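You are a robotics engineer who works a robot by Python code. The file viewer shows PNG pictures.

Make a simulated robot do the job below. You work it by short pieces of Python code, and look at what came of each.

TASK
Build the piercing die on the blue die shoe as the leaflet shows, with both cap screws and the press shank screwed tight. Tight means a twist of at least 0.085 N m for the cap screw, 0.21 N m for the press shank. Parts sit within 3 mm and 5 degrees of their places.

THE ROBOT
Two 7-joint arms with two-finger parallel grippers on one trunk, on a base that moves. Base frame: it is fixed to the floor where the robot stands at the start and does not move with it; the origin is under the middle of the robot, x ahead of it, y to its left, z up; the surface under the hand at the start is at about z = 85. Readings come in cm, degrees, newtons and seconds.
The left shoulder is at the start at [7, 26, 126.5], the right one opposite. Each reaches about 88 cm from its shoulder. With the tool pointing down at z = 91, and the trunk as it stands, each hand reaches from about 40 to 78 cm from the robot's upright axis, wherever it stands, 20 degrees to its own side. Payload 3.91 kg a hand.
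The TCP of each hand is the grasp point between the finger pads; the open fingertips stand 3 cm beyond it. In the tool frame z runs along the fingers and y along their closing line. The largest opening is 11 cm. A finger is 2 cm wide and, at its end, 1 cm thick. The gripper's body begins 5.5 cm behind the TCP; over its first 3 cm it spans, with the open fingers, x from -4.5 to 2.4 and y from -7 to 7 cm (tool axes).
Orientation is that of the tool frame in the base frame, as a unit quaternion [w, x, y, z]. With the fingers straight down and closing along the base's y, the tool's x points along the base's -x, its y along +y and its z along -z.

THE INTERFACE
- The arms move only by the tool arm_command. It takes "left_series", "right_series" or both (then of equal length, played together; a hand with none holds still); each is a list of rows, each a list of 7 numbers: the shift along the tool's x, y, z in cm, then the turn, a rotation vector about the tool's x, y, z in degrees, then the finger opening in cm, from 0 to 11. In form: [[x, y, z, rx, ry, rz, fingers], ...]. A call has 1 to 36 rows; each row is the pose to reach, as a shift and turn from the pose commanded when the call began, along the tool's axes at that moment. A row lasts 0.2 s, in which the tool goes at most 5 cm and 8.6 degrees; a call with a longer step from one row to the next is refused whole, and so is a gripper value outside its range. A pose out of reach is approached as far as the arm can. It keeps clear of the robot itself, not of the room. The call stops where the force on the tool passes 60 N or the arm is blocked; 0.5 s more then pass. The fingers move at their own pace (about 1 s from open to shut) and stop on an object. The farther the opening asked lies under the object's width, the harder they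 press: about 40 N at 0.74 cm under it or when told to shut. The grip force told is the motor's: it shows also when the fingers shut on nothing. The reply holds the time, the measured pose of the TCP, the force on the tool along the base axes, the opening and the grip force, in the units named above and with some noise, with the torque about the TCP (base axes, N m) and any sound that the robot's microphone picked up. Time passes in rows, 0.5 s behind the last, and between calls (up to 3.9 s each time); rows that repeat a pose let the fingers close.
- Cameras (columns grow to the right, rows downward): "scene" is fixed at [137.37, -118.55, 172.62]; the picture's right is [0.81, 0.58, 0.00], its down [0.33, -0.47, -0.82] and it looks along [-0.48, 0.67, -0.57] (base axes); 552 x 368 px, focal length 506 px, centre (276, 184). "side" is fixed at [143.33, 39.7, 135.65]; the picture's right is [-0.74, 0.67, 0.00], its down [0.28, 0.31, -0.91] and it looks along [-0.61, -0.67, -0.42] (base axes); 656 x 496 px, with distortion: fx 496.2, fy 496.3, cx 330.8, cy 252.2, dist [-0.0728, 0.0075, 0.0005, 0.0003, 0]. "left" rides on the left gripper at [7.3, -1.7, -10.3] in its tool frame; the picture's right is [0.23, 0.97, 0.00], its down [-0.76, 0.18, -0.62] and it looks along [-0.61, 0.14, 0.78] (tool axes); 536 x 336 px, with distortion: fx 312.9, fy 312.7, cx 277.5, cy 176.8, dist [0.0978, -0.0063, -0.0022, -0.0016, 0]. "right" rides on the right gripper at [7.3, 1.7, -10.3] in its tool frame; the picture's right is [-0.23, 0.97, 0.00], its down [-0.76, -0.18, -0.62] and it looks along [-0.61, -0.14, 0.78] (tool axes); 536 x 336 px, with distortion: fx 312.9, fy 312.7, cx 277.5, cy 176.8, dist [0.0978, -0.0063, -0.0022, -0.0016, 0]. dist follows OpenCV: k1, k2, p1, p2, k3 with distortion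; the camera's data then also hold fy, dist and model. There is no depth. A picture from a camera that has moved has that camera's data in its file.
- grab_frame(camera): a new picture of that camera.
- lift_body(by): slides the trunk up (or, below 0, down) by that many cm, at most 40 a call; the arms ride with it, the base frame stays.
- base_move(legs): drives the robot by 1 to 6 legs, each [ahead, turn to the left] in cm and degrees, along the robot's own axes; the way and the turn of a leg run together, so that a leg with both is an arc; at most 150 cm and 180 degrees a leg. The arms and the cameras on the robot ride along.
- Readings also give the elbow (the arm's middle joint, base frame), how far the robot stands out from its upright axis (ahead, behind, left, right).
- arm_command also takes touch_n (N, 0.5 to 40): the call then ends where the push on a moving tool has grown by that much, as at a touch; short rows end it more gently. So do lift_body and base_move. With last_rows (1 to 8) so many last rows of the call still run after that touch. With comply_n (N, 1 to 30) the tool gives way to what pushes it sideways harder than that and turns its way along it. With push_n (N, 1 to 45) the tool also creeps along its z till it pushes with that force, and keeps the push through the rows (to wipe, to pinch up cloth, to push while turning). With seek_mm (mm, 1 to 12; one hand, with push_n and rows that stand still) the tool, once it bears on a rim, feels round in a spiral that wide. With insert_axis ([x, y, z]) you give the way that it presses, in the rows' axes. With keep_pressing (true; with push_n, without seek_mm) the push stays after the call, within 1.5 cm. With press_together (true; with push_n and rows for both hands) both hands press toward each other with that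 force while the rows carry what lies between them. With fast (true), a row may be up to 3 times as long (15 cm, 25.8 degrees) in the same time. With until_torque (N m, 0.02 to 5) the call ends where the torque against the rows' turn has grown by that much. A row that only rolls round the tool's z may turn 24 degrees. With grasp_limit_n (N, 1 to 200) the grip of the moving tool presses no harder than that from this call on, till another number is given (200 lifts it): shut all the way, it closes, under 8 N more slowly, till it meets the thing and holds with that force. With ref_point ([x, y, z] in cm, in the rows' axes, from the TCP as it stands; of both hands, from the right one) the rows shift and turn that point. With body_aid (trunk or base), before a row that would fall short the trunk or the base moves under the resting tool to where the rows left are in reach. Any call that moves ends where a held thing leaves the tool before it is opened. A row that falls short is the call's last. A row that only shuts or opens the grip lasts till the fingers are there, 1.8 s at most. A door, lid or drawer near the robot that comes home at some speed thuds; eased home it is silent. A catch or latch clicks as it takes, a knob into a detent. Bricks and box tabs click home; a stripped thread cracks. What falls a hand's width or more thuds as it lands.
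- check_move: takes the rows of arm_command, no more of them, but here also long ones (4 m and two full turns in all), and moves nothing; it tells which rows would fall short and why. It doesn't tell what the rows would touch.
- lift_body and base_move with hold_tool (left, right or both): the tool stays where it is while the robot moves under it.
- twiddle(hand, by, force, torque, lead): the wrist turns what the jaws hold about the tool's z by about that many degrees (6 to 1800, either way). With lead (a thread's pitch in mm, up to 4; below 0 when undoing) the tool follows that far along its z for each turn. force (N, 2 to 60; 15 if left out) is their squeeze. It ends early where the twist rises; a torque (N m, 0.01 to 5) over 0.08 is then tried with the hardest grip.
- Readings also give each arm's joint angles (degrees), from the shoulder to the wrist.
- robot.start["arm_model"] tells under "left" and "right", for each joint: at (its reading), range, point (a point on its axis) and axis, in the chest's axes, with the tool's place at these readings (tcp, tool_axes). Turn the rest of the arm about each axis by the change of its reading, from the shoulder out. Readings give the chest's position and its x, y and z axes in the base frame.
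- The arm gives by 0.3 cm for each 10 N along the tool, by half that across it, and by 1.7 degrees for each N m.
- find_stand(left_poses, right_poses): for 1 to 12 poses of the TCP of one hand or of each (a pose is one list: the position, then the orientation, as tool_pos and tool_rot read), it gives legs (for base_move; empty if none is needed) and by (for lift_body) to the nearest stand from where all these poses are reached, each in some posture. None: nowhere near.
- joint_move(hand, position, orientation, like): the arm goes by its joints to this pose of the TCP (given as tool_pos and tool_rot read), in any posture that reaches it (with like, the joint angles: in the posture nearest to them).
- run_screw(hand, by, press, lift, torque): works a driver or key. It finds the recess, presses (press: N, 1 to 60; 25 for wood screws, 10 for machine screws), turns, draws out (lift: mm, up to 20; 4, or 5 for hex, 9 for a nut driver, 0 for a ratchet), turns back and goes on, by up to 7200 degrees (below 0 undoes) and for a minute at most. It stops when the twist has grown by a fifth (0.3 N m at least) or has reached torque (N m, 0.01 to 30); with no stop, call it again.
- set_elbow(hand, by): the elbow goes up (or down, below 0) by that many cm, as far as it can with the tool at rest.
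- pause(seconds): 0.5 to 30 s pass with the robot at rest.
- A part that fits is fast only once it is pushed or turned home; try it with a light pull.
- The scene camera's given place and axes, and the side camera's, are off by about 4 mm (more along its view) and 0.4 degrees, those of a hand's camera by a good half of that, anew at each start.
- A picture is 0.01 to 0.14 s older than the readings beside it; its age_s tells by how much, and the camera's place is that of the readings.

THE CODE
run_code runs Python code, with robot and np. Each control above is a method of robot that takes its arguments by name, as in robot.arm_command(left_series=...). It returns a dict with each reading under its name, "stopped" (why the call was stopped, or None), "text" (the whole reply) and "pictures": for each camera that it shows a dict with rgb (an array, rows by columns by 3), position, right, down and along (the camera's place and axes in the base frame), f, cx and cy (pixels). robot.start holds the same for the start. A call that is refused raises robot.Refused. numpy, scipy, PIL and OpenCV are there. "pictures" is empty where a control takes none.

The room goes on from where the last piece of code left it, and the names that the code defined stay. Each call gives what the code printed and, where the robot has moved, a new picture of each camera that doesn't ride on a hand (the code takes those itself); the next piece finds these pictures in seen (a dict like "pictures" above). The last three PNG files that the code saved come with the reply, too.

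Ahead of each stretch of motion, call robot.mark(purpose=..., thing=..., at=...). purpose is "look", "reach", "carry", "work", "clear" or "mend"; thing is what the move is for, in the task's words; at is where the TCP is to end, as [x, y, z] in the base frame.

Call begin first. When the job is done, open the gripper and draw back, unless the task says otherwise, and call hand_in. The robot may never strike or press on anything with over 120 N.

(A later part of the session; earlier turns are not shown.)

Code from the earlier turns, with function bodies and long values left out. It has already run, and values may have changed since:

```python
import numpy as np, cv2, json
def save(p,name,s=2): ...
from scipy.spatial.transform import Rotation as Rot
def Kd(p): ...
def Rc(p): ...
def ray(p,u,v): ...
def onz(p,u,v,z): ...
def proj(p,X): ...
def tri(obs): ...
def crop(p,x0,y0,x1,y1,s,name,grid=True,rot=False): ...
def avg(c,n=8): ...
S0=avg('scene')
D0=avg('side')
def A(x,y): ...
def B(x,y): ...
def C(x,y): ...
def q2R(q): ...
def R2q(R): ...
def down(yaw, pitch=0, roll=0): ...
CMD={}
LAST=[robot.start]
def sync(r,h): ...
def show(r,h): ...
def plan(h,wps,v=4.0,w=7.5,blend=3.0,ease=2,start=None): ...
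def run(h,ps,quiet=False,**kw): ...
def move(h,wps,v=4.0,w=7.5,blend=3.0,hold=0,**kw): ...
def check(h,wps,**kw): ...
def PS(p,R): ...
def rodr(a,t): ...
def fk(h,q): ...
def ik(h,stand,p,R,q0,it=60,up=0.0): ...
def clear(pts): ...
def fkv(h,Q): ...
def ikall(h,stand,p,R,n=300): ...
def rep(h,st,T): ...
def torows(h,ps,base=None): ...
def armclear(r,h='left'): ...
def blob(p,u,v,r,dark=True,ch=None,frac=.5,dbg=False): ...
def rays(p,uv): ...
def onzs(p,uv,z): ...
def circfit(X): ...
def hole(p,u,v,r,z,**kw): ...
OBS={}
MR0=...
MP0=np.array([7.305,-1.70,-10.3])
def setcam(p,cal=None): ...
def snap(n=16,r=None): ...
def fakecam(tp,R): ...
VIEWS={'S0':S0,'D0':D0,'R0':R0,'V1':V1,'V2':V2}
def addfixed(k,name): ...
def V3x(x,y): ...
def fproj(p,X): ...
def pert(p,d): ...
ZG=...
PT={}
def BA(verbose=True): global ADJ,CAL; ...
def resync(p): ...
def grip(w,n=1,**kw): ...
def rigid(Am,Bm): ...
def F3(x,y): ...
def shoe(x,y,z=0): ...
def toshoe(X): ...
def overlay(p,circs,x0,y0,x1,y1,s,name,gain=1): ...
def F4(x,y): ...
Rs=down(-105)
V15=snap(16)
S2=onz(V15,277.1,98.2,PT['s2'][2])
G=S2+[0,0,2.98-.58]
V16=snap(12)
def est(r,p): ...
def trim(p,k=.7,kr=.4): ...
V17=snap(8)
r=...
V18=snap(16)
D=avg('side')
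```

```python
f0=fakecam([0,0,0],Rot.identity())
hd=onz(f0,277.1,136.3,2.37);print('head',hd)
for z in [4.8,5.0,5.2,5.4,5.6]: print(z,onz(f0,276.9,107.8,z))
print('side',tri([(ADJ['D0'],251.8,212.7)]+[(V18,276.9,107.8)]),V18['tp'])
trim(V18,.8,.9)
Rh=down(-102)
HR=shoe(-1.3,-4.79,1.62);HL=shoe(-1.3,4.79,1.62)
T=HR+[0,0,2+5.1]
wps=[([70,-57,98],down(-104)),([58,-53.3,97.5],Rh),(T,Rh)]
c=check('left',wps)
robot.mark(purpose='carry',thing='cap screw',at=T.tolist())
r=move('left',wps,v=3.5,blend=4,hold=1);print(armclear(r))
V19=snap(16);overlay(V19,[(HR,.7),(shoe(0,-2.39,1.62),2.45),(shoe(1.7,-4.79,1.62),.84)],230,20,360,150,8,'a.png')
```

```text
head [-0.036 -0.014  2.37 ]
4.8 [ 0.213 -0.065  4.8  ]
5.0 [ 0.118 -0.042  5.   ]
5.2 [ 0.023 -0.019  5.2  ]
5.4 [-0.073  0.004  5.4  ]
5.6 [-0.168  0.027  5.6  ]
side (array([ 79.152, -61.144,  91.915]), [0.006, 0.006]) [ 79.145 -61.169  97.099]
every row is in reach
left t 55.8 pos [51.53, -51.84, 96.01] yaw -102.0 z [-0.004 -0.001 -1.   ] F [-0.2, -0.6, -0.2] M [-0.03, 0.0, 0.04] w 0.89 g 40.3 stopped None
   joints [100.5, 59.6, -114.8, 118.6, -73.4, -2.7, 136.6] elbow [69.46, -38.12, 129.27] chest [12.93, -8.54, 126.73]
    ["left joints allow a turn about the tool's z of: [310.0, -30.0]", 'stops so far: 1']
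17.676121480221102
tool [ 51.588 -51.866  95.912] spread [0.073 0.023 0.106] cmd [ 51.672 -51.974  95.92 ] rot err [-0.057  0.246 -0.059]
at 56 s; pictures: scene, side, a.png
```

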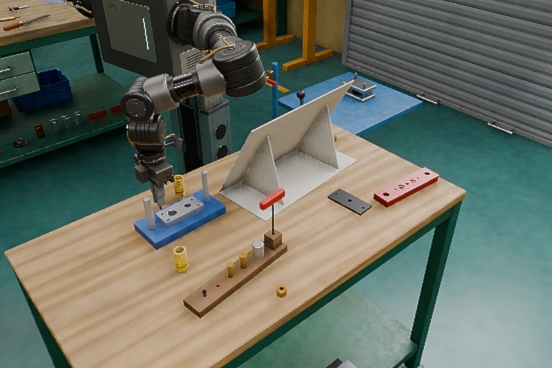

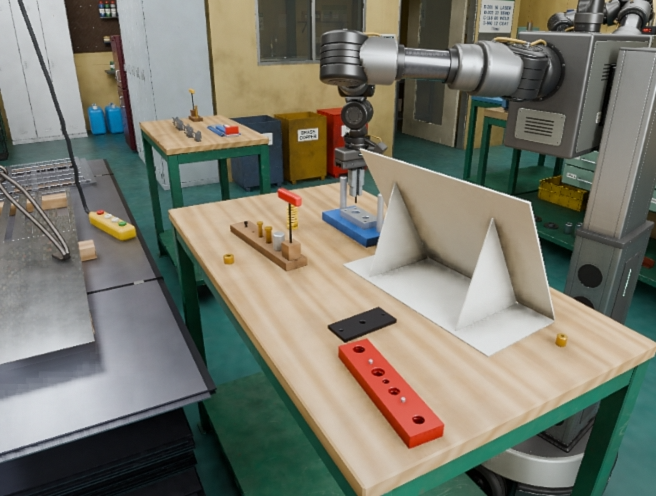

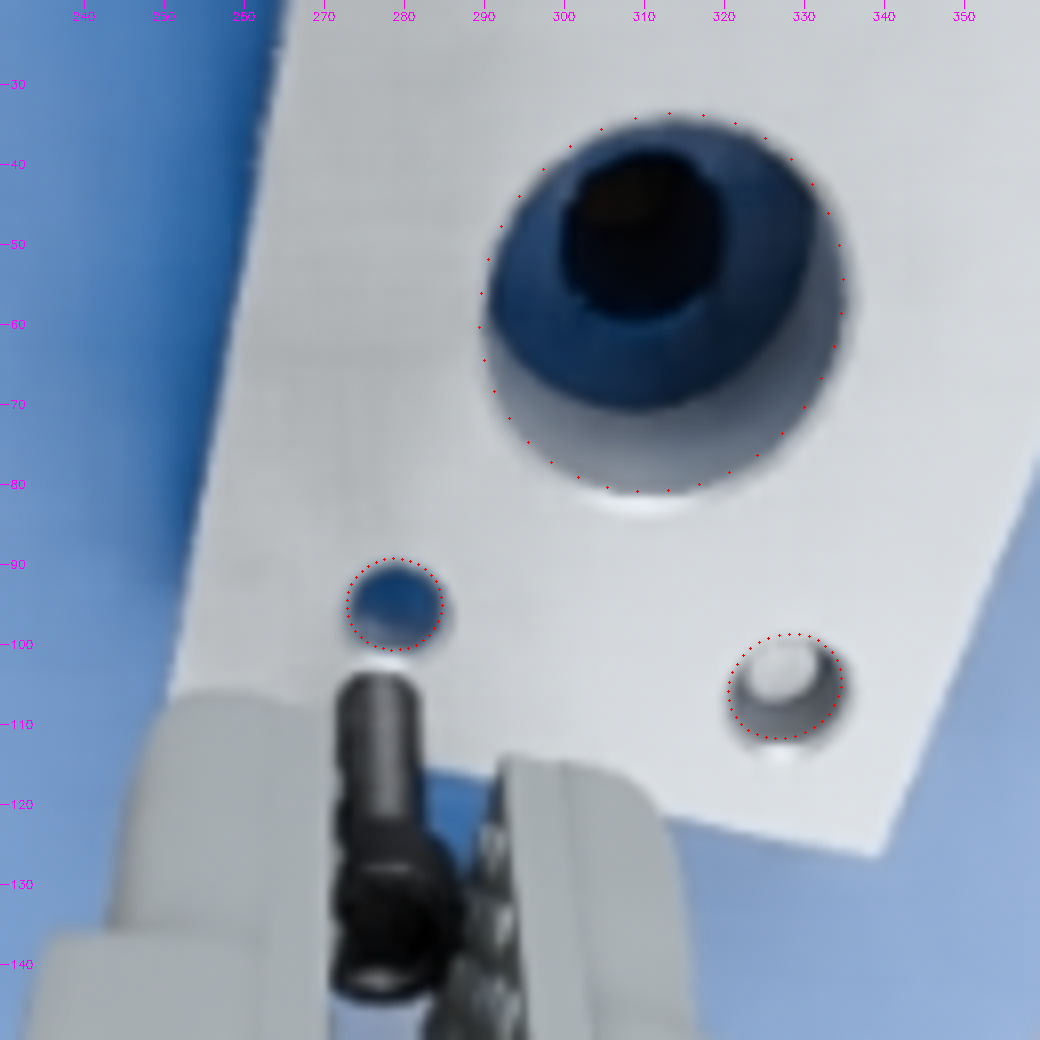

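```python
def goto_point(p,X,inh,R,dz=0):
    return np.array(X)-R.apply(inh)+[0,0,dz]
tipS=np.array([0.02,-0.02,5.19])
X=onz(V19,279.0,95.4,88.82);print(X,toshoe(X))
trim(V19,1.,.7)
T=X-Rh.apply(tipS)
robot.mark(purpose='carry',thing='cap screw',at=(T-[0,0,1.6]).tolist())
r=move('left',[(T+[0,0,.6],Rh),(T-[0,0,2.0],Rh)],v=.25,blend=.2,touch_n=4)
V20=snap(12);overlay(V20,[(X,.7)],230,40,360,170,8,'a.png');print('tip',toshoe(V20['tp']+V20['tR'].apply(tipS)))
```

```text
[ 51.681 -51.99   88.82 ] [[-1.287 -4.804  1.62 ]]
left t 59.8 pos [51.63, -52.12, 92.36] yaw -102.2 z [ 0.     0.003 -1.   ] F [-0.5, 0.2, 0.5] M [0.01, -0.04, -0.03] w 0.83 g 39.6 stopped stopped in row 17 (left hand): the force on the tool changed by as much as was asked; the commanded pose now lies on the row's line, as far along as the tool got
   joints [95.7, 58.1, -116.6, 115.2, -69.1, -6.3, 134.4] elbow [68.81, -38.98, 127.75] chest [12.87, -8.55, 126.97]
    ["left joints allow a turn about the tool's z of: [310.0, -30.0]", 'stops so far: 1', "stopped in row 17 (left hand): the force on the tool changed by as much as was asked; the commanded pose now lies on the row's line, as far along as the tool got"]
tool [ 51.681 -52.153  92.414] spread [0.04  0.046 0.045] cmd [ 51.63 -52.12  92.36] rot err [-0.07  -0.072  0.073]
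tip [[-1.267 -4.933  0.024]]
at 60 s; pictures: scene, side, a.png
```

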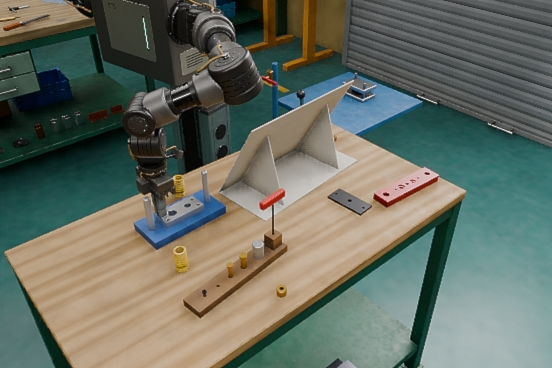

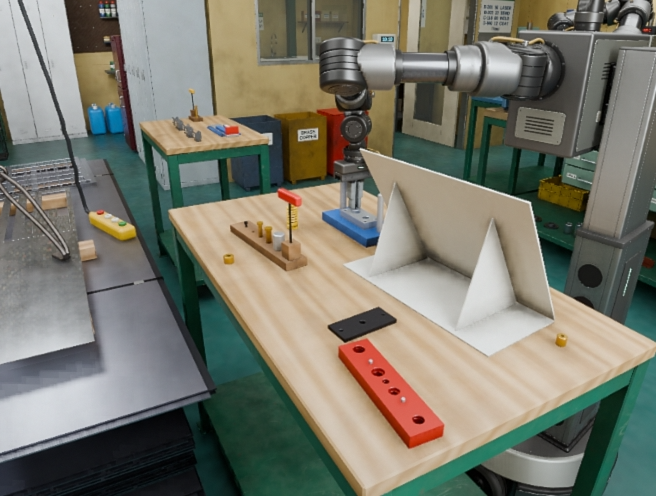

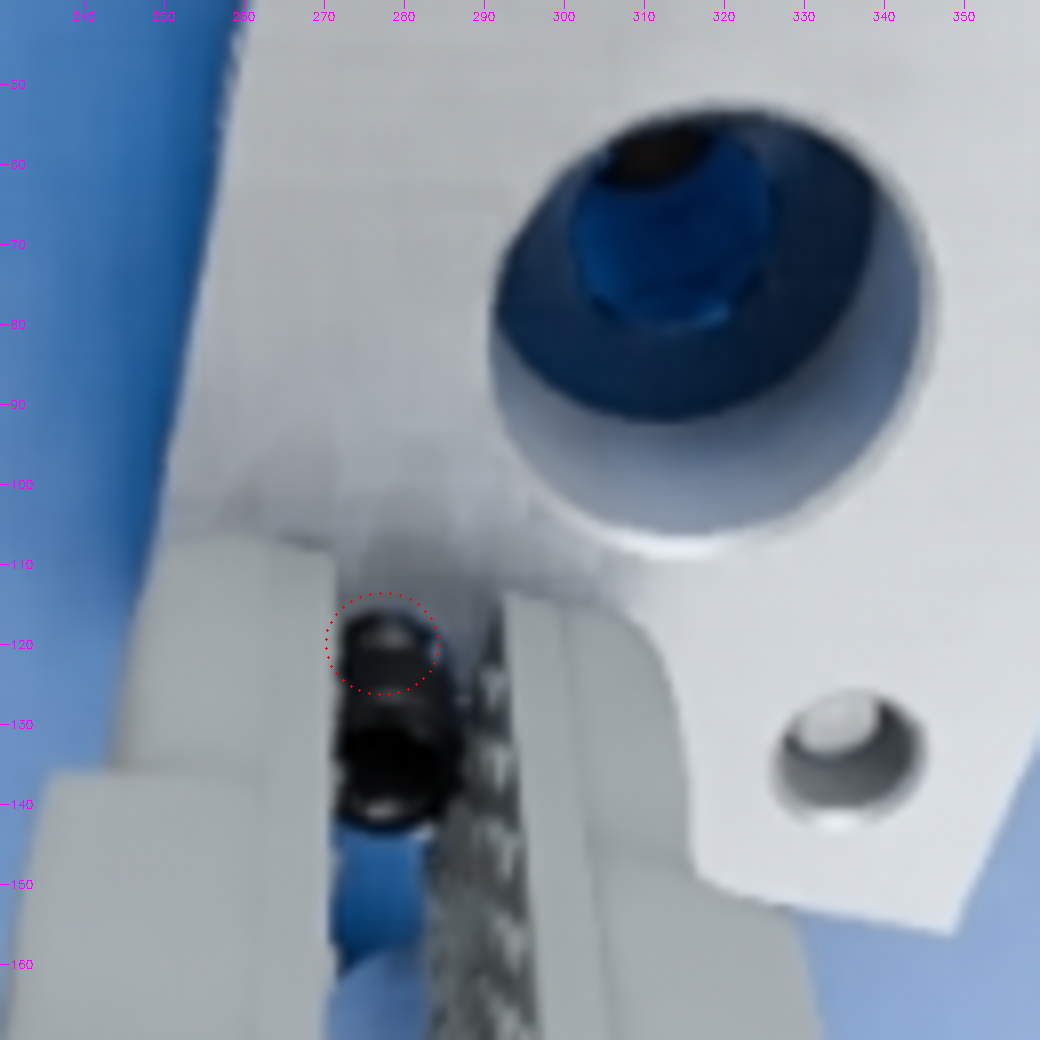

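```python
resync(V20);p0=V20['tp'].copy()
robot.mark(purpose='clear',thing='cap screw',at=(p0+[0,0,4]).tolist())
r=grip(3.,quiet=True)
S1=PT['s1'].copy()
wps=[(p0+[0,0,4.5],Rh),([58,-53.5,98],Rh),([S1[0]-2,S1[1]+1,97.5],Rs),([S1[0],S1[1],94],Rs)]
c=check('left',wps+[([S1[0],S1[1],90.6],Rs)])
if 'every row' in c['text']:
    robot.mark(purpose='reach',thing='cap screw',at=[S1[0],S1[1],94])
    r=move('left',wps,v=3.2,blend=2.5,hold=1);print(armclear(r))
    V21=snap(16);overlay(V21,[(PT['s1'],.97)],220,40,340,190,7,'a.png')
    S=avg('scene');crop(S,135,190,235,250,10,'b.png')
```

```text
["left joints allow a turn about the tool's z of: [310.0, -30.0]", 'stops so far: 1']
every row is in reach
left t 63.8 pos [78.82, -64.78, 94.17] yaw -104.8 z [-0.001  0.002 -1.   ] F [0.4, 0.4, 0.8] M [0.02, 0.0, 0.0] w 3.07 g 0.1 stopped None
   joints [90.4, 43.3, -139.4, 26.9, -62.9, 42.7, 70.6] elbow [62.15, -45.5, 124.58] chest [12.93, -8.67, 126.7]
    ["left joints allow a turn about the tool's z of: [250.0, -110.0]", 'stops so far: 1']
18.20187258813347
tool [ 78.859 -64.873  94.108] spread [0.067 0.08  0.045] cmd [ 78.732 -65.179  94.   ] rot err [0.117 0.087 0.252]
at 64 s; pictures: scene, side, a.png, b.png
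```

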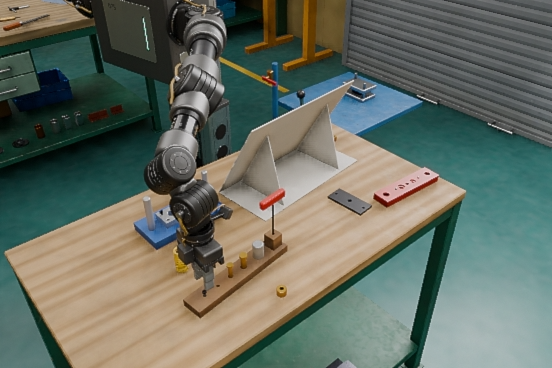

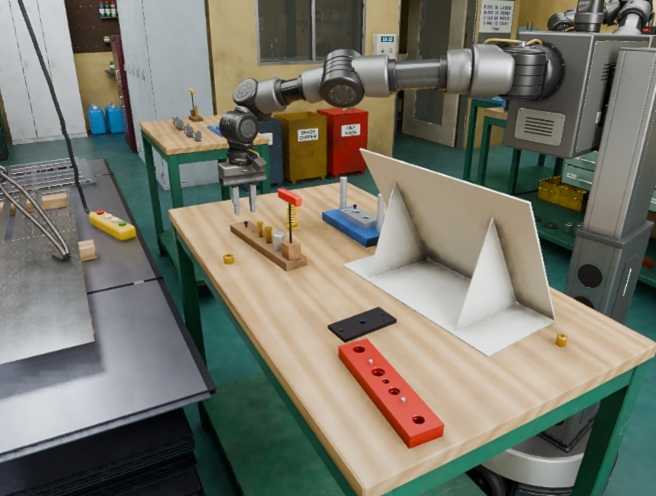

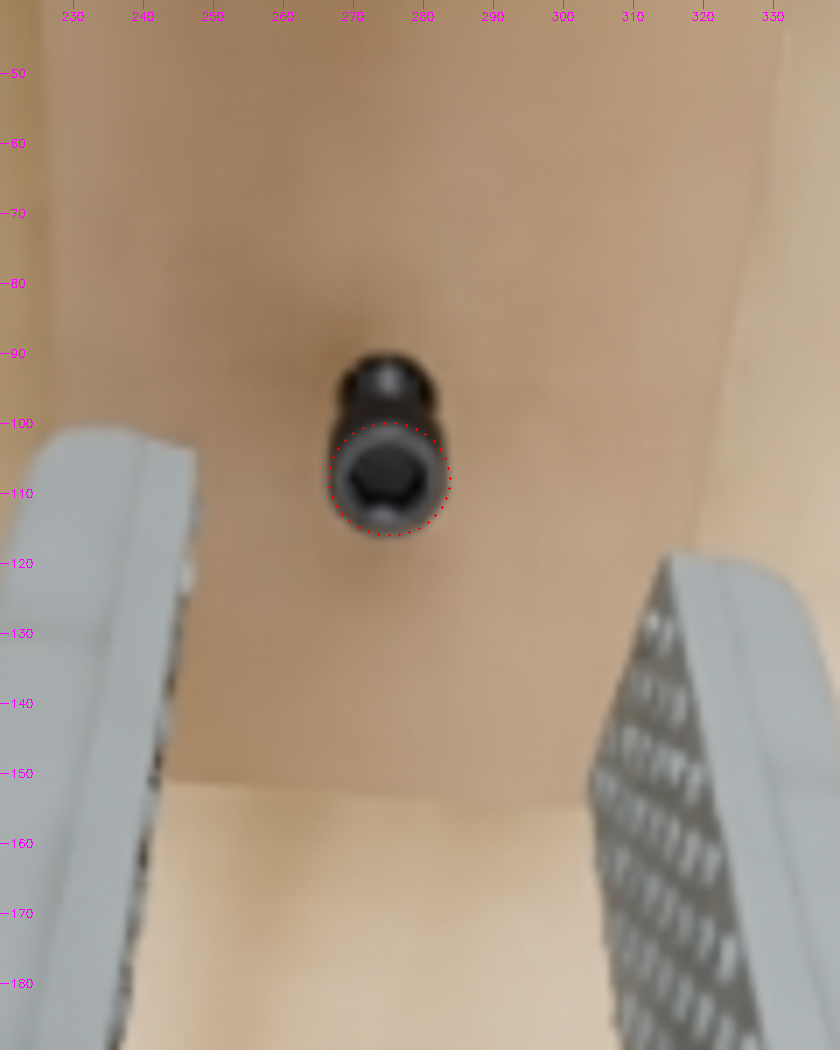

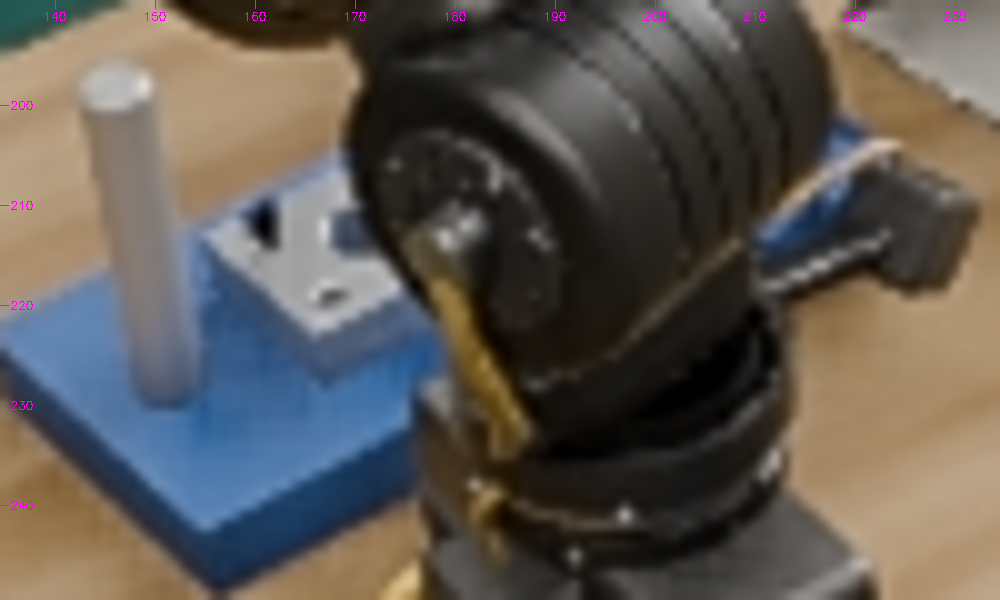

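```python
S1=onz(V21,274.9,108,88.24);print(S1)
trim(V21,1.,.7)
G=S1+[0,0,2.98-.58]
robot.mark(purpose='reach',thing='cap screw',at=G.tolist())
r=move('left',[(G+[0,0,2],Rs),(G,Rs)],v=.7,blend=.5,touch_n=5)
V22=snap(12);overlay(V22,[(S1,.97)],220,80,340,190,7,'a.png')
print('in tool',V22['tR'].inv().apply(S1-V22['tp']))
```

```text
[ 78.719 -65.17   88.24 ]
left t 66.0 pos [78.64, -65.4, 90.5] yaw -104.7 z [ 0.002  0.001 -1.   ] F [-0.2, 0.3, 0.2] M [0.02, 0.04, 0.01] w 3.07 g 0.1 stopped None
   joints [84.1, 40.4, -142.6, 21.6, -55.6, 48.0, 75.6] elbow [61.0, -46.41, 121.21] chest [12.92, -8.67, 126.7]
    ["left joints allow a turn about the tool's z of: [250.0, -100.0]", 'stops so far: 1']
tool [ 78.689 -65.473  90.425] spread [0.047 0.055 0.1  ] cmd [ 78.719 -65.17   90.64 ] rot err [ 0.083 -0.036  0.263]
in tool [ 0.297 -0.049  2.185]
at 66 s; pictures: scene, side, a.png
```

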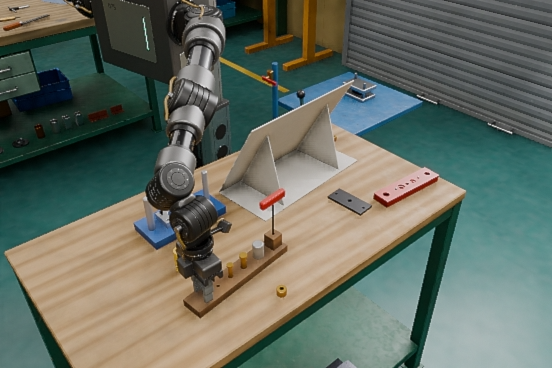

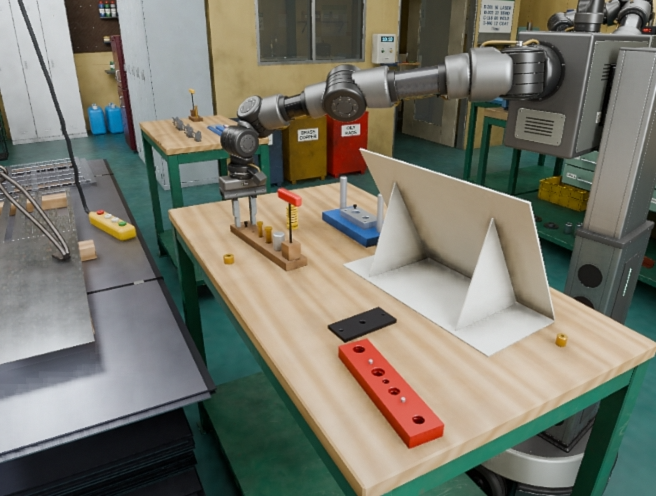

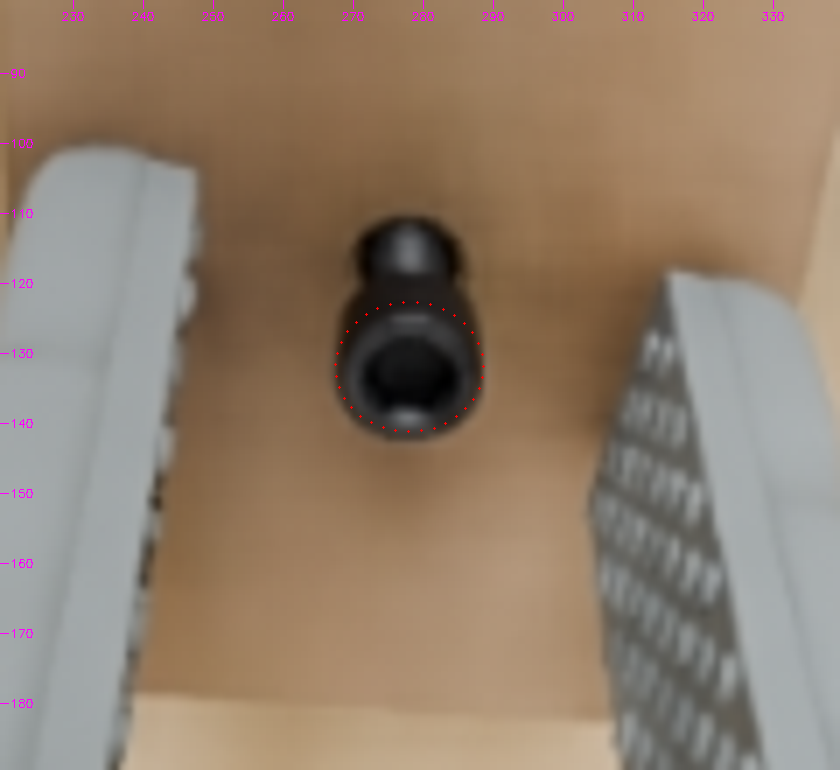

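```python
trim(V22,.9,.6)
r=run('left',[(G,Rs,3.),(G,Rs,3.),(G,Rs,0.)])
V23=snap(8)
robot.mark(purpose='carry',thing='cap screw',at=(HL+[0,0,7.2]).tolist())
r=move('left',[(G+[0,0,2.2],Rs)],v=.5,touch_n=10,quiet=True)
if not r['stopped']:
    T=HL+[0,0,2+5.2]
    wps=[(G+[0,0,7],Rs),([68,-52,98],Rh),(shoe(4,4.6,10),Rh),(T,Rh)]
    c=check('left',wps)
    if 'every row' in c['text']:
        r=move('left',wps,v=3,blend=3,hold=2);print(armclear(r))
        V24=snap(16);overlay(V24,[(HL,.7),(shoe(0,2.39,1.62),1.87),(shoe(1.7,4.79,1.62),.84)],230,50,360,180,8,'a.png')
```

```text
left t 67.3 pos [78.81, -65.06, 90.75] yaw -105.1 z [ 0.002  0.001 -1.   ] F [0.8, 0.7, 0.4] M [-0.03, -0.01, -0.01] w 0.9 g 39.9 stopped None
   joints [85.0, 41.4, -140.7, 23.1, -57.4, 45.8, 73.5] elbow [61.51, -45.96, 121.74] chest [12.93, -8.67, 126.7]
    ["left joints allow a turn about the tool's z of: [250.0, -100.0]", 'stops so far: 1']
tool [ 78.802 -65.14   90.763] spread [0.044 0.057 0.013] cmd [ 78.719 -65.17   90.64 ] rot err [ 0.058 -0.036 -0.21 ]
    ["left joints allow a turn about the tool's z of: [250.0, -100.0]", 'stops so far: 1']
every row is in reach
left t 72.9 pos [53.78, -42.52, 96.12] yaw -102.0 z [-0.    -0.003 -1.   ] F [-1.0, -0.2, 0.9] M [-0.01, 0.0, 0.0] w 0.9 g 40.3 stopped None
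   joints [102.8, 71.4, -117.2, 136.0, -76.6, -7.9, 141.9] elbow [73.16, -31.63, 128.65] chest [12.92, -8.65, 126.69]
    ["left joints allow a turn about the tool's z of: [310.0, -30.0]", 'stops so far: 1']
15.136002552247232
tool [ 53.737 -42.601  96.061] spread [0.074 0.065 0.072] cmd [ 53.636 -42.597  96.02 ] rot err [-0.049 -0.013  0.004]
at 73 s; pictures: scene, side, a.png
```

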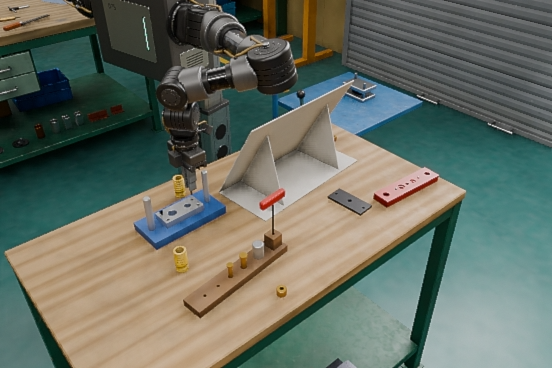

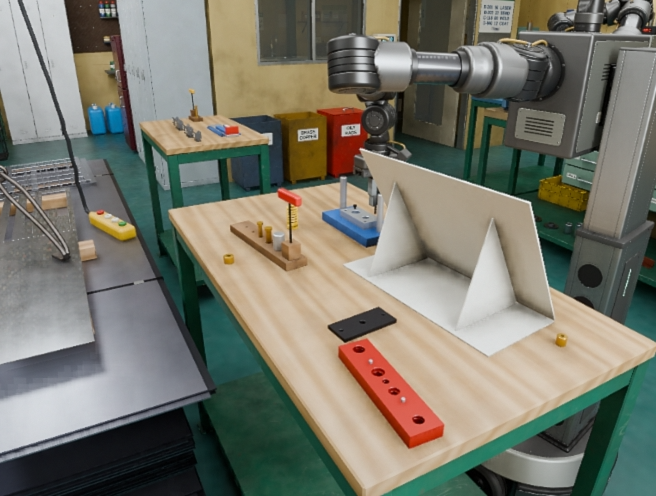

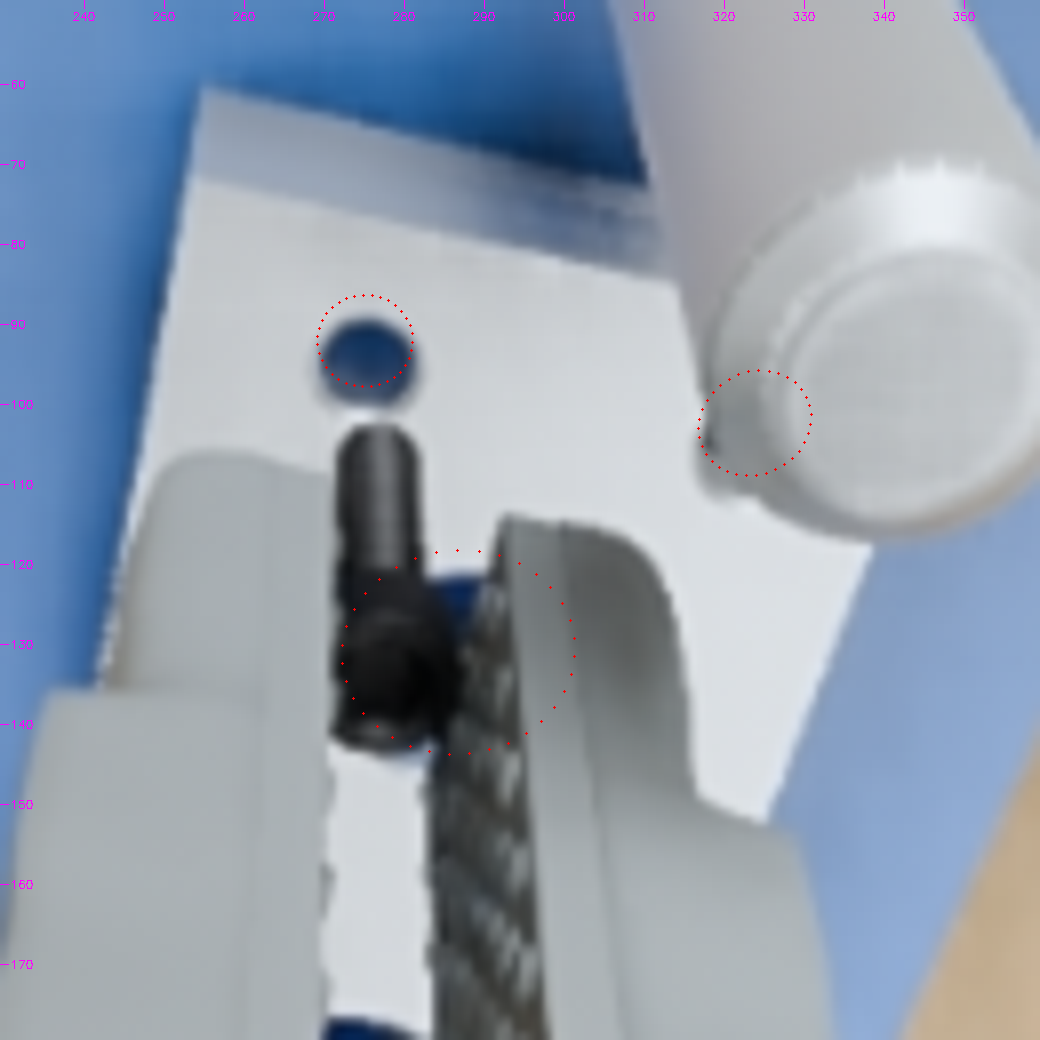

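```python
zt=V23['tp'][2]-88.24+2.82;print(zt)
tipS=onz(f0,276.8,107.2,zt);print(tipS,onz(f0,277.1,134.6,zt-2.82))
X=onz(V24,275.4,94.7,88.82);print(X,toshoe(X))
trim(V24,1.,.7)
T=X-Rh.apply(tipS)
robot.mark(purpose='carry',thing='cap screw',at=(T-[0,0,1.6]).tolist())
r=move('left',[(T+[0,0,.8],Rh),(T-[0,0,2.0],Rh)],v=.25,blend=.2,touch_n=4)
V25=snap(12);overlay(V25,[(X,.7)],230,40,360,170,8,'a.png');print('tip',toshoe(V25['tp']+V25['tR'].apply(tipS)),armclear(r))
```

```text
5.343455254437323
[-0.013 -0.015  5.343] [-0.035 -0.013  2.523]
[ 53.652 -42.75   88.82 ] [[-1.253  4.643  1.62 ]]
left t 76.8 pos [53.67, -42.64, 92.58] yaw -102.0 z [-0.    -0.003 -1.   ] F [-0.1, -0.7, 1.0] M [-0.01, 0.04, 0.01] w 0.89 g 40.5 stopped stopped in row 17 (left hand): the force on the tool changed by as much as was asked; the commanded pose now lies on the row's line, as far along as the tool got
   joints [96.4, 70.1, -118.3, 132.6, -71.9, -13.3, 139.0] elbow [72.85, -32.18, 126.97] chest [12.92, -8.66, 126.69]
    ["left joints allow a turn about the tool's z of: [310.0, -30.0]", 'stops so far: 1', "stopped in row 17 (left hand): the force on the tool changed by as much as was asked; the commanded pose now lies on the row's line, as far along as the tool got"]
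tool [ 53.663 -42.661  92.563] spread [0.043 0.062 0.06 ] cmd [ 53.67 -42.64  92.58] rot err [ 0.121 -0.093 -0.028]
tip [[-1.268  4.718  0.02 ]] 13.127293893578877
at 77 s; pictures: scene, side, a.png
```

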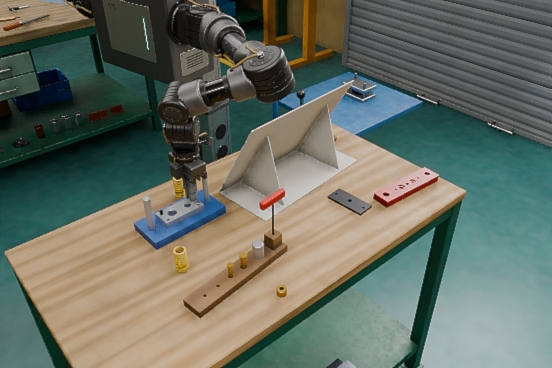

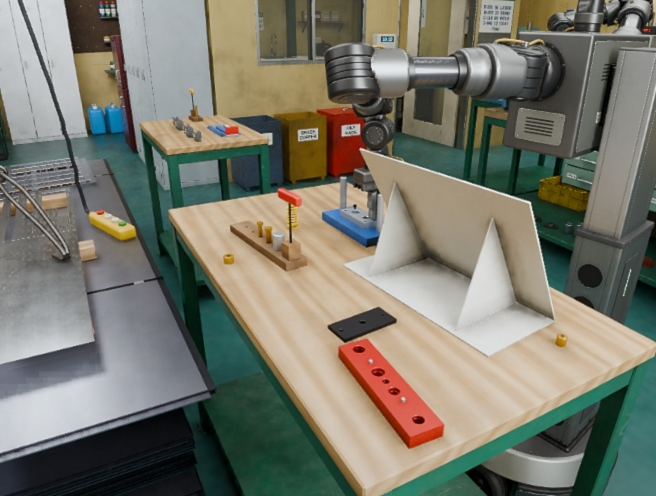

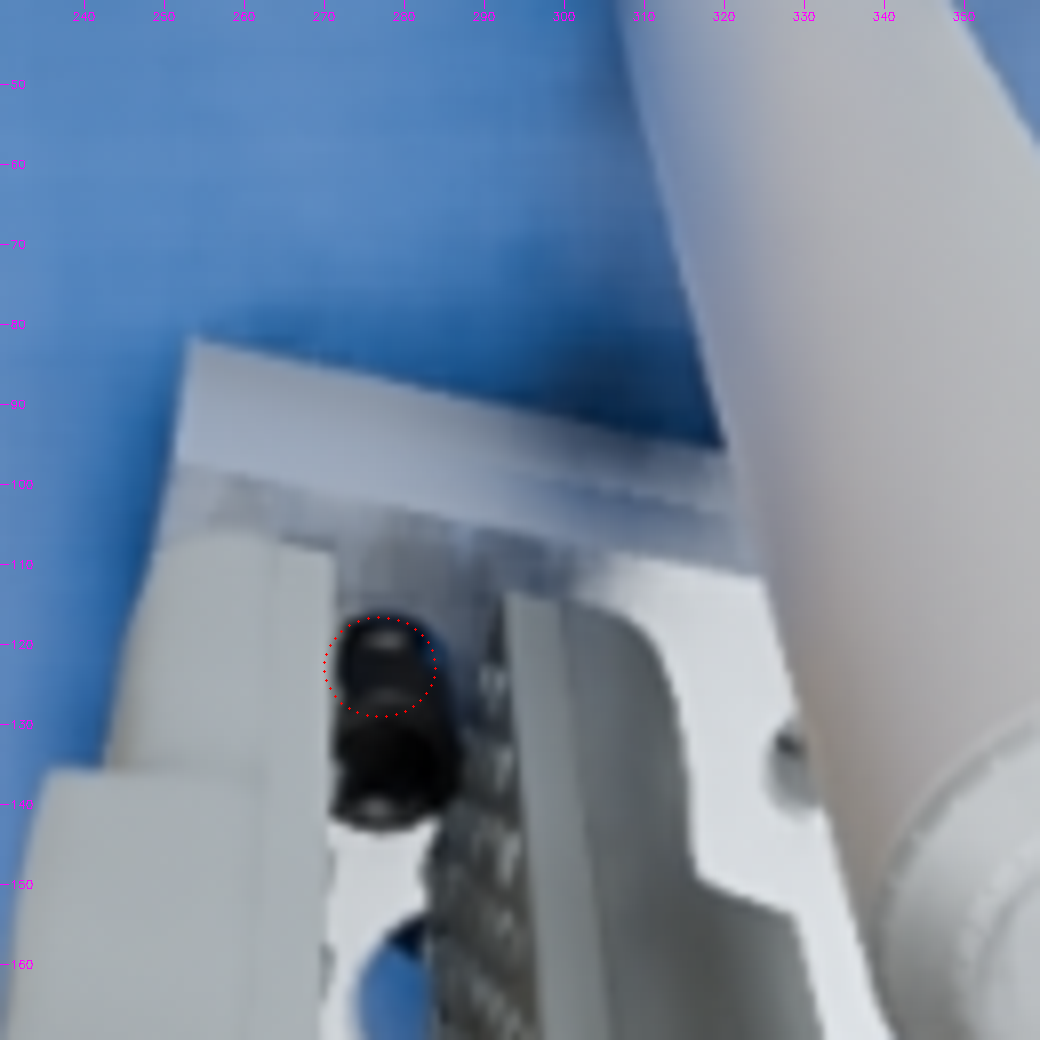

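```python
BA(False)
def tA(a,b): return tri([(ADJ['D0'],*A(*a)[1:]),(ADJ['S0'],*B(*b)[1:])])
print(tA((350,147),(992,380)),tA((443,188),(1140,277)),tA((399,218),(1070,378)),PT['keyblk'])
overlay(ADJ['D0']|{'rgb':D0['rgb']},[],265,180,315,270,12,'b.png');overlay(ADJ['S0']|{'rgb':S0['rgb']},[],250,180,295,255,14,'c.png')
resync(V25);p0=V25['tp'].copy()
robot.mark(purpose='clear',thing='cap screw',at=(p0+[0,0,6]).tolist())
r=grip(2.6,quiet=True)
KB=PT['keyblk'].copy();Rk=down(-97)
wps=[(p0+[0,0,6],Rh),([62,-50,106],Rh,4.),([75,-49,109],Rk,5.),([KB[0],KB[1],107.5],Rk,5.)]
c=check('left',wps)
if 'every row' in c['text']:
    robot.mark(purpose='reach',thing='hex key',at=[KB[0],KB[1],107.5])
    r=move('left',wps,v=3.2,blend=2.5,hold=1);print(armclear(r))
    V26=snap(16);overlay(V26,[(KB,.6)],180,0,380,220,5,'a.png')
```

```text
cal [ 0.134 -0.11  -0.057  0.055  0.221  0.413] sd [0.054 0.039 0.078 0.154 0.113 0.09 ] tip [0.969 2.985 0.005 0.039] cost 31.92238909567267 141
(array([ 80.907, -46.41 , 101.984]), [0.013, 0.013]) (array([ 81.59 , -38.937, 102.06 ]), [0.026, 0.026]) (array([ 81.233, -42.513,  99.752]), [0.01, 0.01]) [ 81.276 -42.615  90.453]
    ["left joints allow a turn about the tool's z of: [310.0, -30.0]", 'stops so far: 1']
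left hand would fall short: row 8, 9, 10, 11, 12, 13 (row 8: joint 3, 5 at its end (1 is at the shoulder); short by 1.0 cm and 0.0 degrees; another posture of the arm reaches the last pose; with body_aid the robot looks for a place from which the rows are in reach)
at 78 s; pictures: scene, side, b.png, c.png
```

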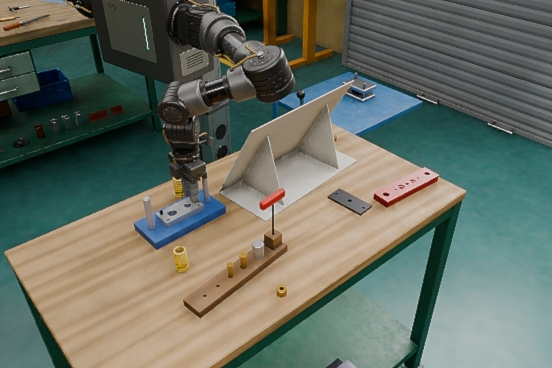

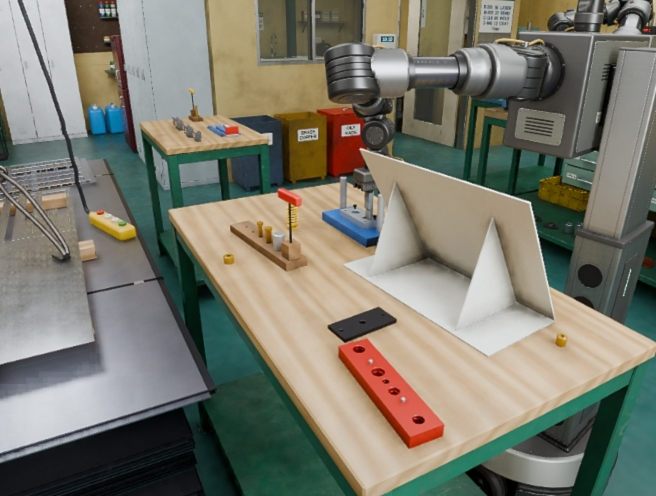

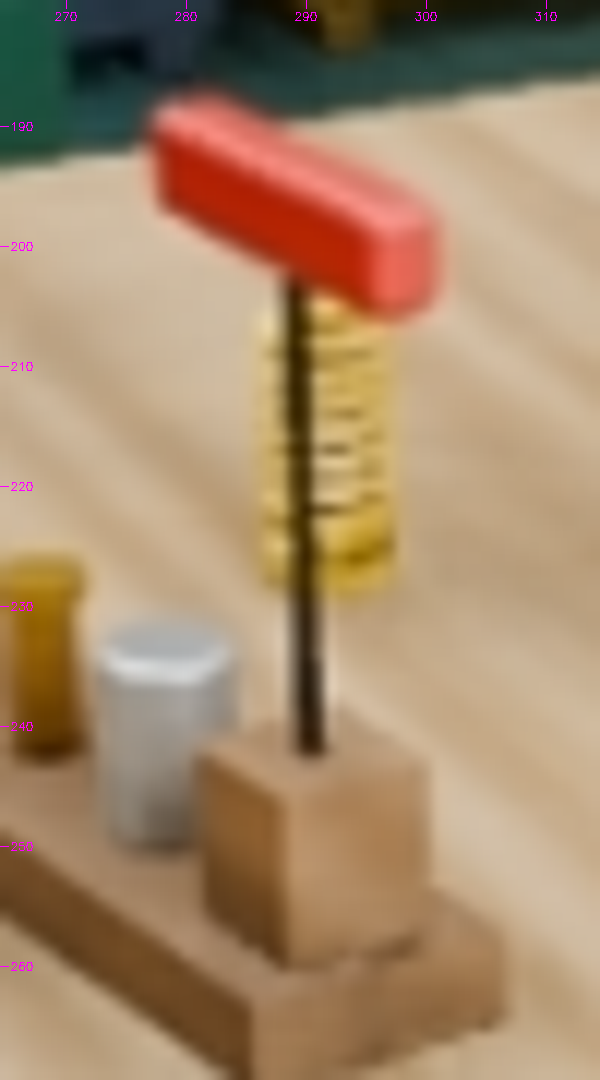

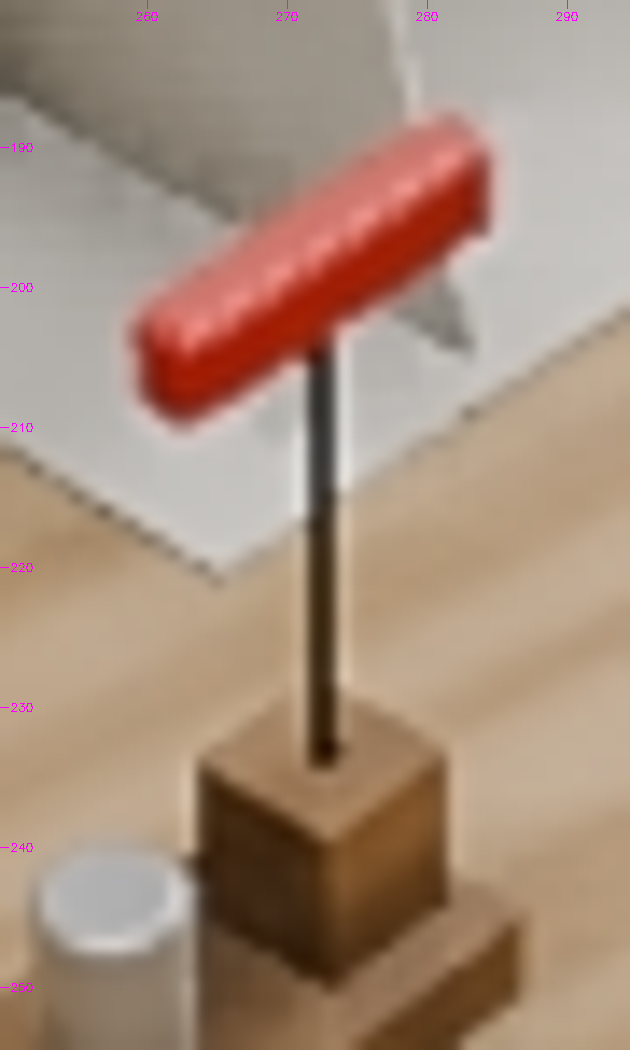

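```python
def lift(by,**kw):
    r=robot.lift_body(by=by,**kw);LAST[0]=r;show(r,'left')
    if r['stopped'] or kw.get('hold_tool'): sync(r,'left')
    else: CMD['left'][0]=CMD['left'][0]+[0,0,by]
    return r
robot.mark(purpose='clear',thing='cap screw',at=(p0+[0,0,11]).tolist())
r=lift(11)
Rk=down(-95.5)
KH=np.array([81.25,-42.6,102.0])
wps=[([62,-50,106],Rh,4.),([75,-49,108.5],Rk,5.),([KH[0],KH[1],107.5],Rk,5.)]
c=check('left',wps+[([KH[0],KH[1],101],Rk,5.)])
if 'every row' in c['text']:
    robot.mark(purpose='reach',thing='hex key',at=[KH[0],KH[1],107.5])
    r=move('left',wps,v=3.2,blend=3,hold=2);print(armclear(r))
    V26=snap(16);overlay(V26,[(KH,1.6),(KB,.6)],180,0,380,220,5,'a.png')
```

```text
left t 79.6 pos [53.64, -42.63, 103.63] yaw -102.0 z [-0.002 -0.004 -1.   ] F [-0.9, 0.1, -0.5] M [0.0, -0.02, -0.02] w 2.56 g 0.0 stopped None
   joints [96.5, 70.3, -118.3, 132.7, -71.9, -13.3, 139.0] elbow [73.23, -32.35, 137.96] chest [12.82, -8.58, 137.61]
every row is in reach
left t 82.7 pos [81.16, -42.7, 107.63] yaw -95.4 z [ 0.  0. -1.] F [-0.4, 0.2, 0.1] M [-0.02, -0.02, 0.0] w 4.96 g 0.1 stopped None
   joints [102.6, 90.0, -110.7, 85.0, -81.9, 0.7, 80.7] elbow [76.48, -20.01, 137.65] chest [12.81, -8.52, 137.89]
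    ["left joints allow a turn about the tool's z of: [250.0, -90.0]", 'stops so far: 1']
21.558432645284775
tool [ 81.189 -42.696 107.541] spread [0.021 0.03  0.065] cmd [ 81.25 -42.6  107.5 ] rot err [-0.001 -0.001  0.005]
at 83 s; pictures: scene, side, a.png
```

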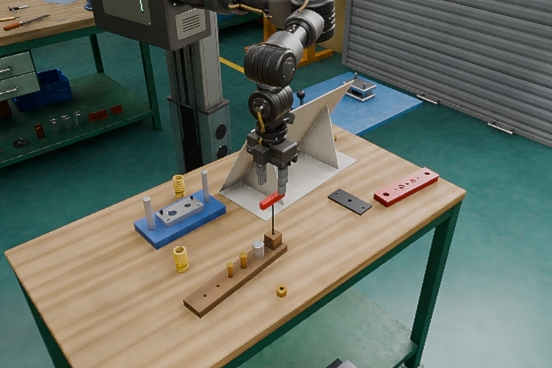

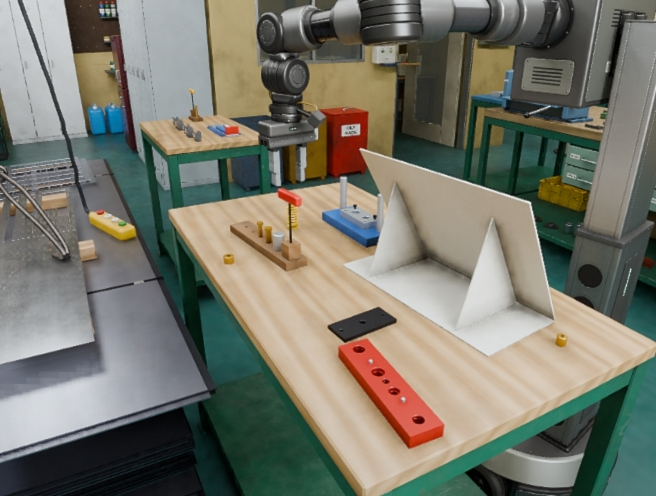

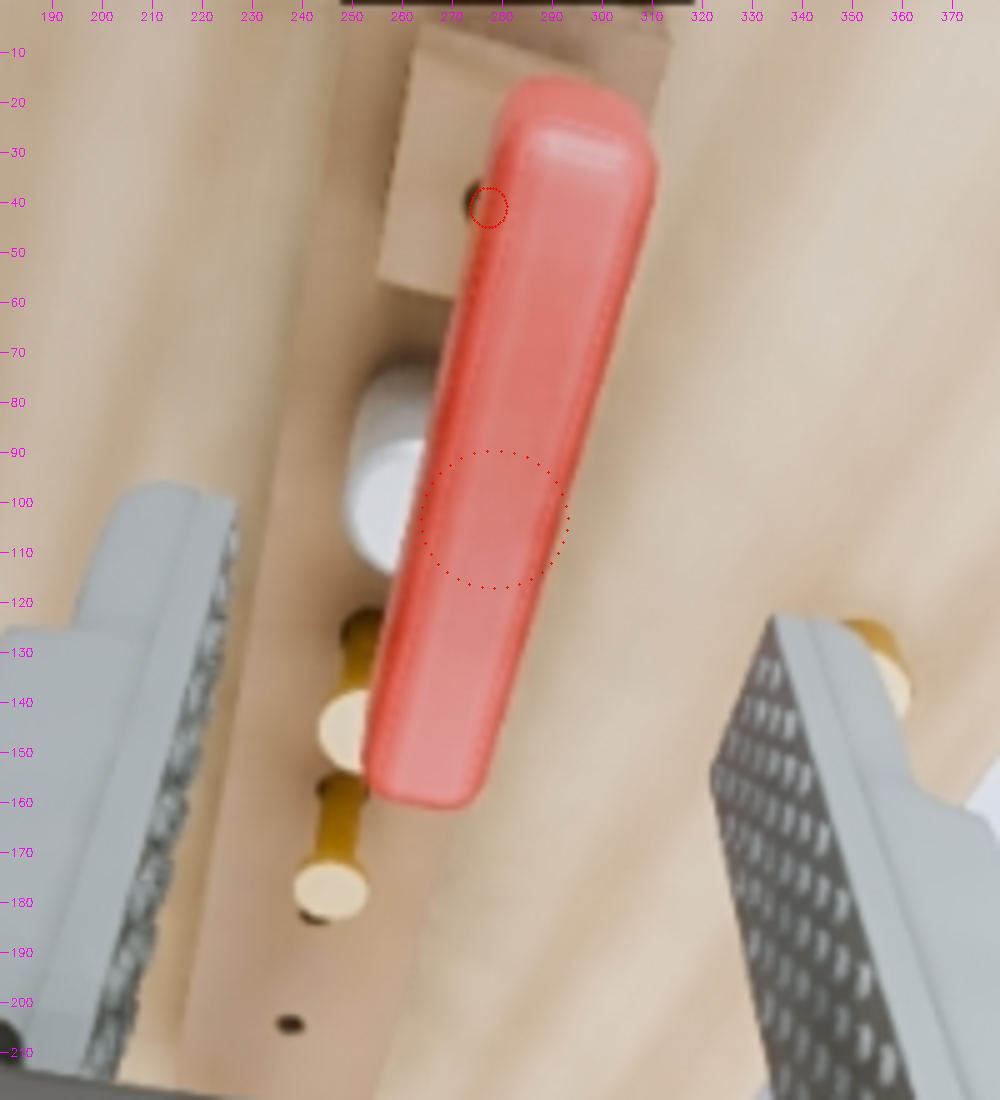

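```python
def F5(x,y): return np.array([180+x/5-.5,y/5-.5])
Ls=onzs(V26,[F5(497,142),F5(362,765)],101.3);Rs_=onzs(V26,[F5(657,175),F5(490,775)],101.6)
print(Ls,Rs_,np.degrees(np.arctan2(*(Ls[0]-Ls[1])[[1,0]])),np.degrees(np.arctan2(*(Rs_[0]-Rs_[1])[[1,0]])))
n_=onz(V26,*F5(570,77),100.2);f_=onz(V26,*F5(420,808),101.9);print(n_,f_,(n_+f_)/2,np.linalg.norm((n_-f_)[:2]),onz(V26,*F5(582,147),101.9))
print('hole',onz(V26,276.5,40.3,90.45), 'block corners',onzs(V26,[F5(416,45),F5(377,275)],90.45))
VIEWS['V26']=V26
px,X,d,sd=hole(V26,245.7,177.7,6.5,90.64,dark=False,ch=[0,0,1]);print(px,X,d,PT['pS']);OBS['V26','pS']=px
```

```text
[[ 80.813 -39.059 101.3  ]
 [ 80.059 -46.43  101.3  ]] [[ 82.367 -39.078 101.6  ]
 [ 81.667 -46.175 101.6  ]] 84.15417883869532 84.3667668737345
[ 81.512 -38.649 100.2  ] [ 80.831 -46.577 101.9  ] [ 81.172 -42.613 101.05 ] 7.957402548016362 [ 81.581 -38.858 101.9  ]
hole [ 81.205 -42.564  90.45 ] block corners [[ 79.87  -40.479  90.45 ]
 [ 79.537 -43.898  90.45 ]]
[245.864 177.978] [ 79.635 -57.189  90.64 ] 1.5395770350420184 [ 79.643 -57.21   90.642]
at 83 s; pictures: none, as the robot has not moved
```

```python
Rk=down(-95.7);KG=np.array([81.2,-42.6,101.3])
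trim(V26,.8,.5)
c=check('left',[(KG,Rk),(KG+[0,0,7.5],Rk),(HR+[6,-1,19],Rh),(HR+[0,0,18],Rh)])
robot.mark(purpose='reach',thing='hex key',at=KG.tolist())
r=move('left',[(KG+[0,0,3.5],Rk),(KG,Rk)],v=1.2,blend=.5,hold=1)
V27=snap(8);overlay(V27,[(KG+[0,0,.7],1.6)],180,0,380,240,4,'a.png')
```

```text
every row is in reach
left t 84.6 pos [81.23, -42.7, 101.2] yaw -95.4 z [ 0.001  0.001 -1.   ] F [-0.1, -0.6, 1.5] M [0.0, 0.02, 0.01] w 4.96 g 0.0 stopped None
   joints [93.2, 87.4, -116.3, 83.0, -67.2, 2.9, 81.8] elbow [76.24, -21.59, 137.18] chest [12.83, -8.54, 137.89]
    ["left joints allow a turn about the tool's z of: [250.0, -90.0]", 'stops so far: 1']
tool [ 81.262 -42.647 101.133] spread [0.065 0.083 0.052] cmd [ 81.2 -42.6 101.3] rot err [ 0.095 -0.026  0.212]
at 85 s; pictures: scene, side, a.png
```

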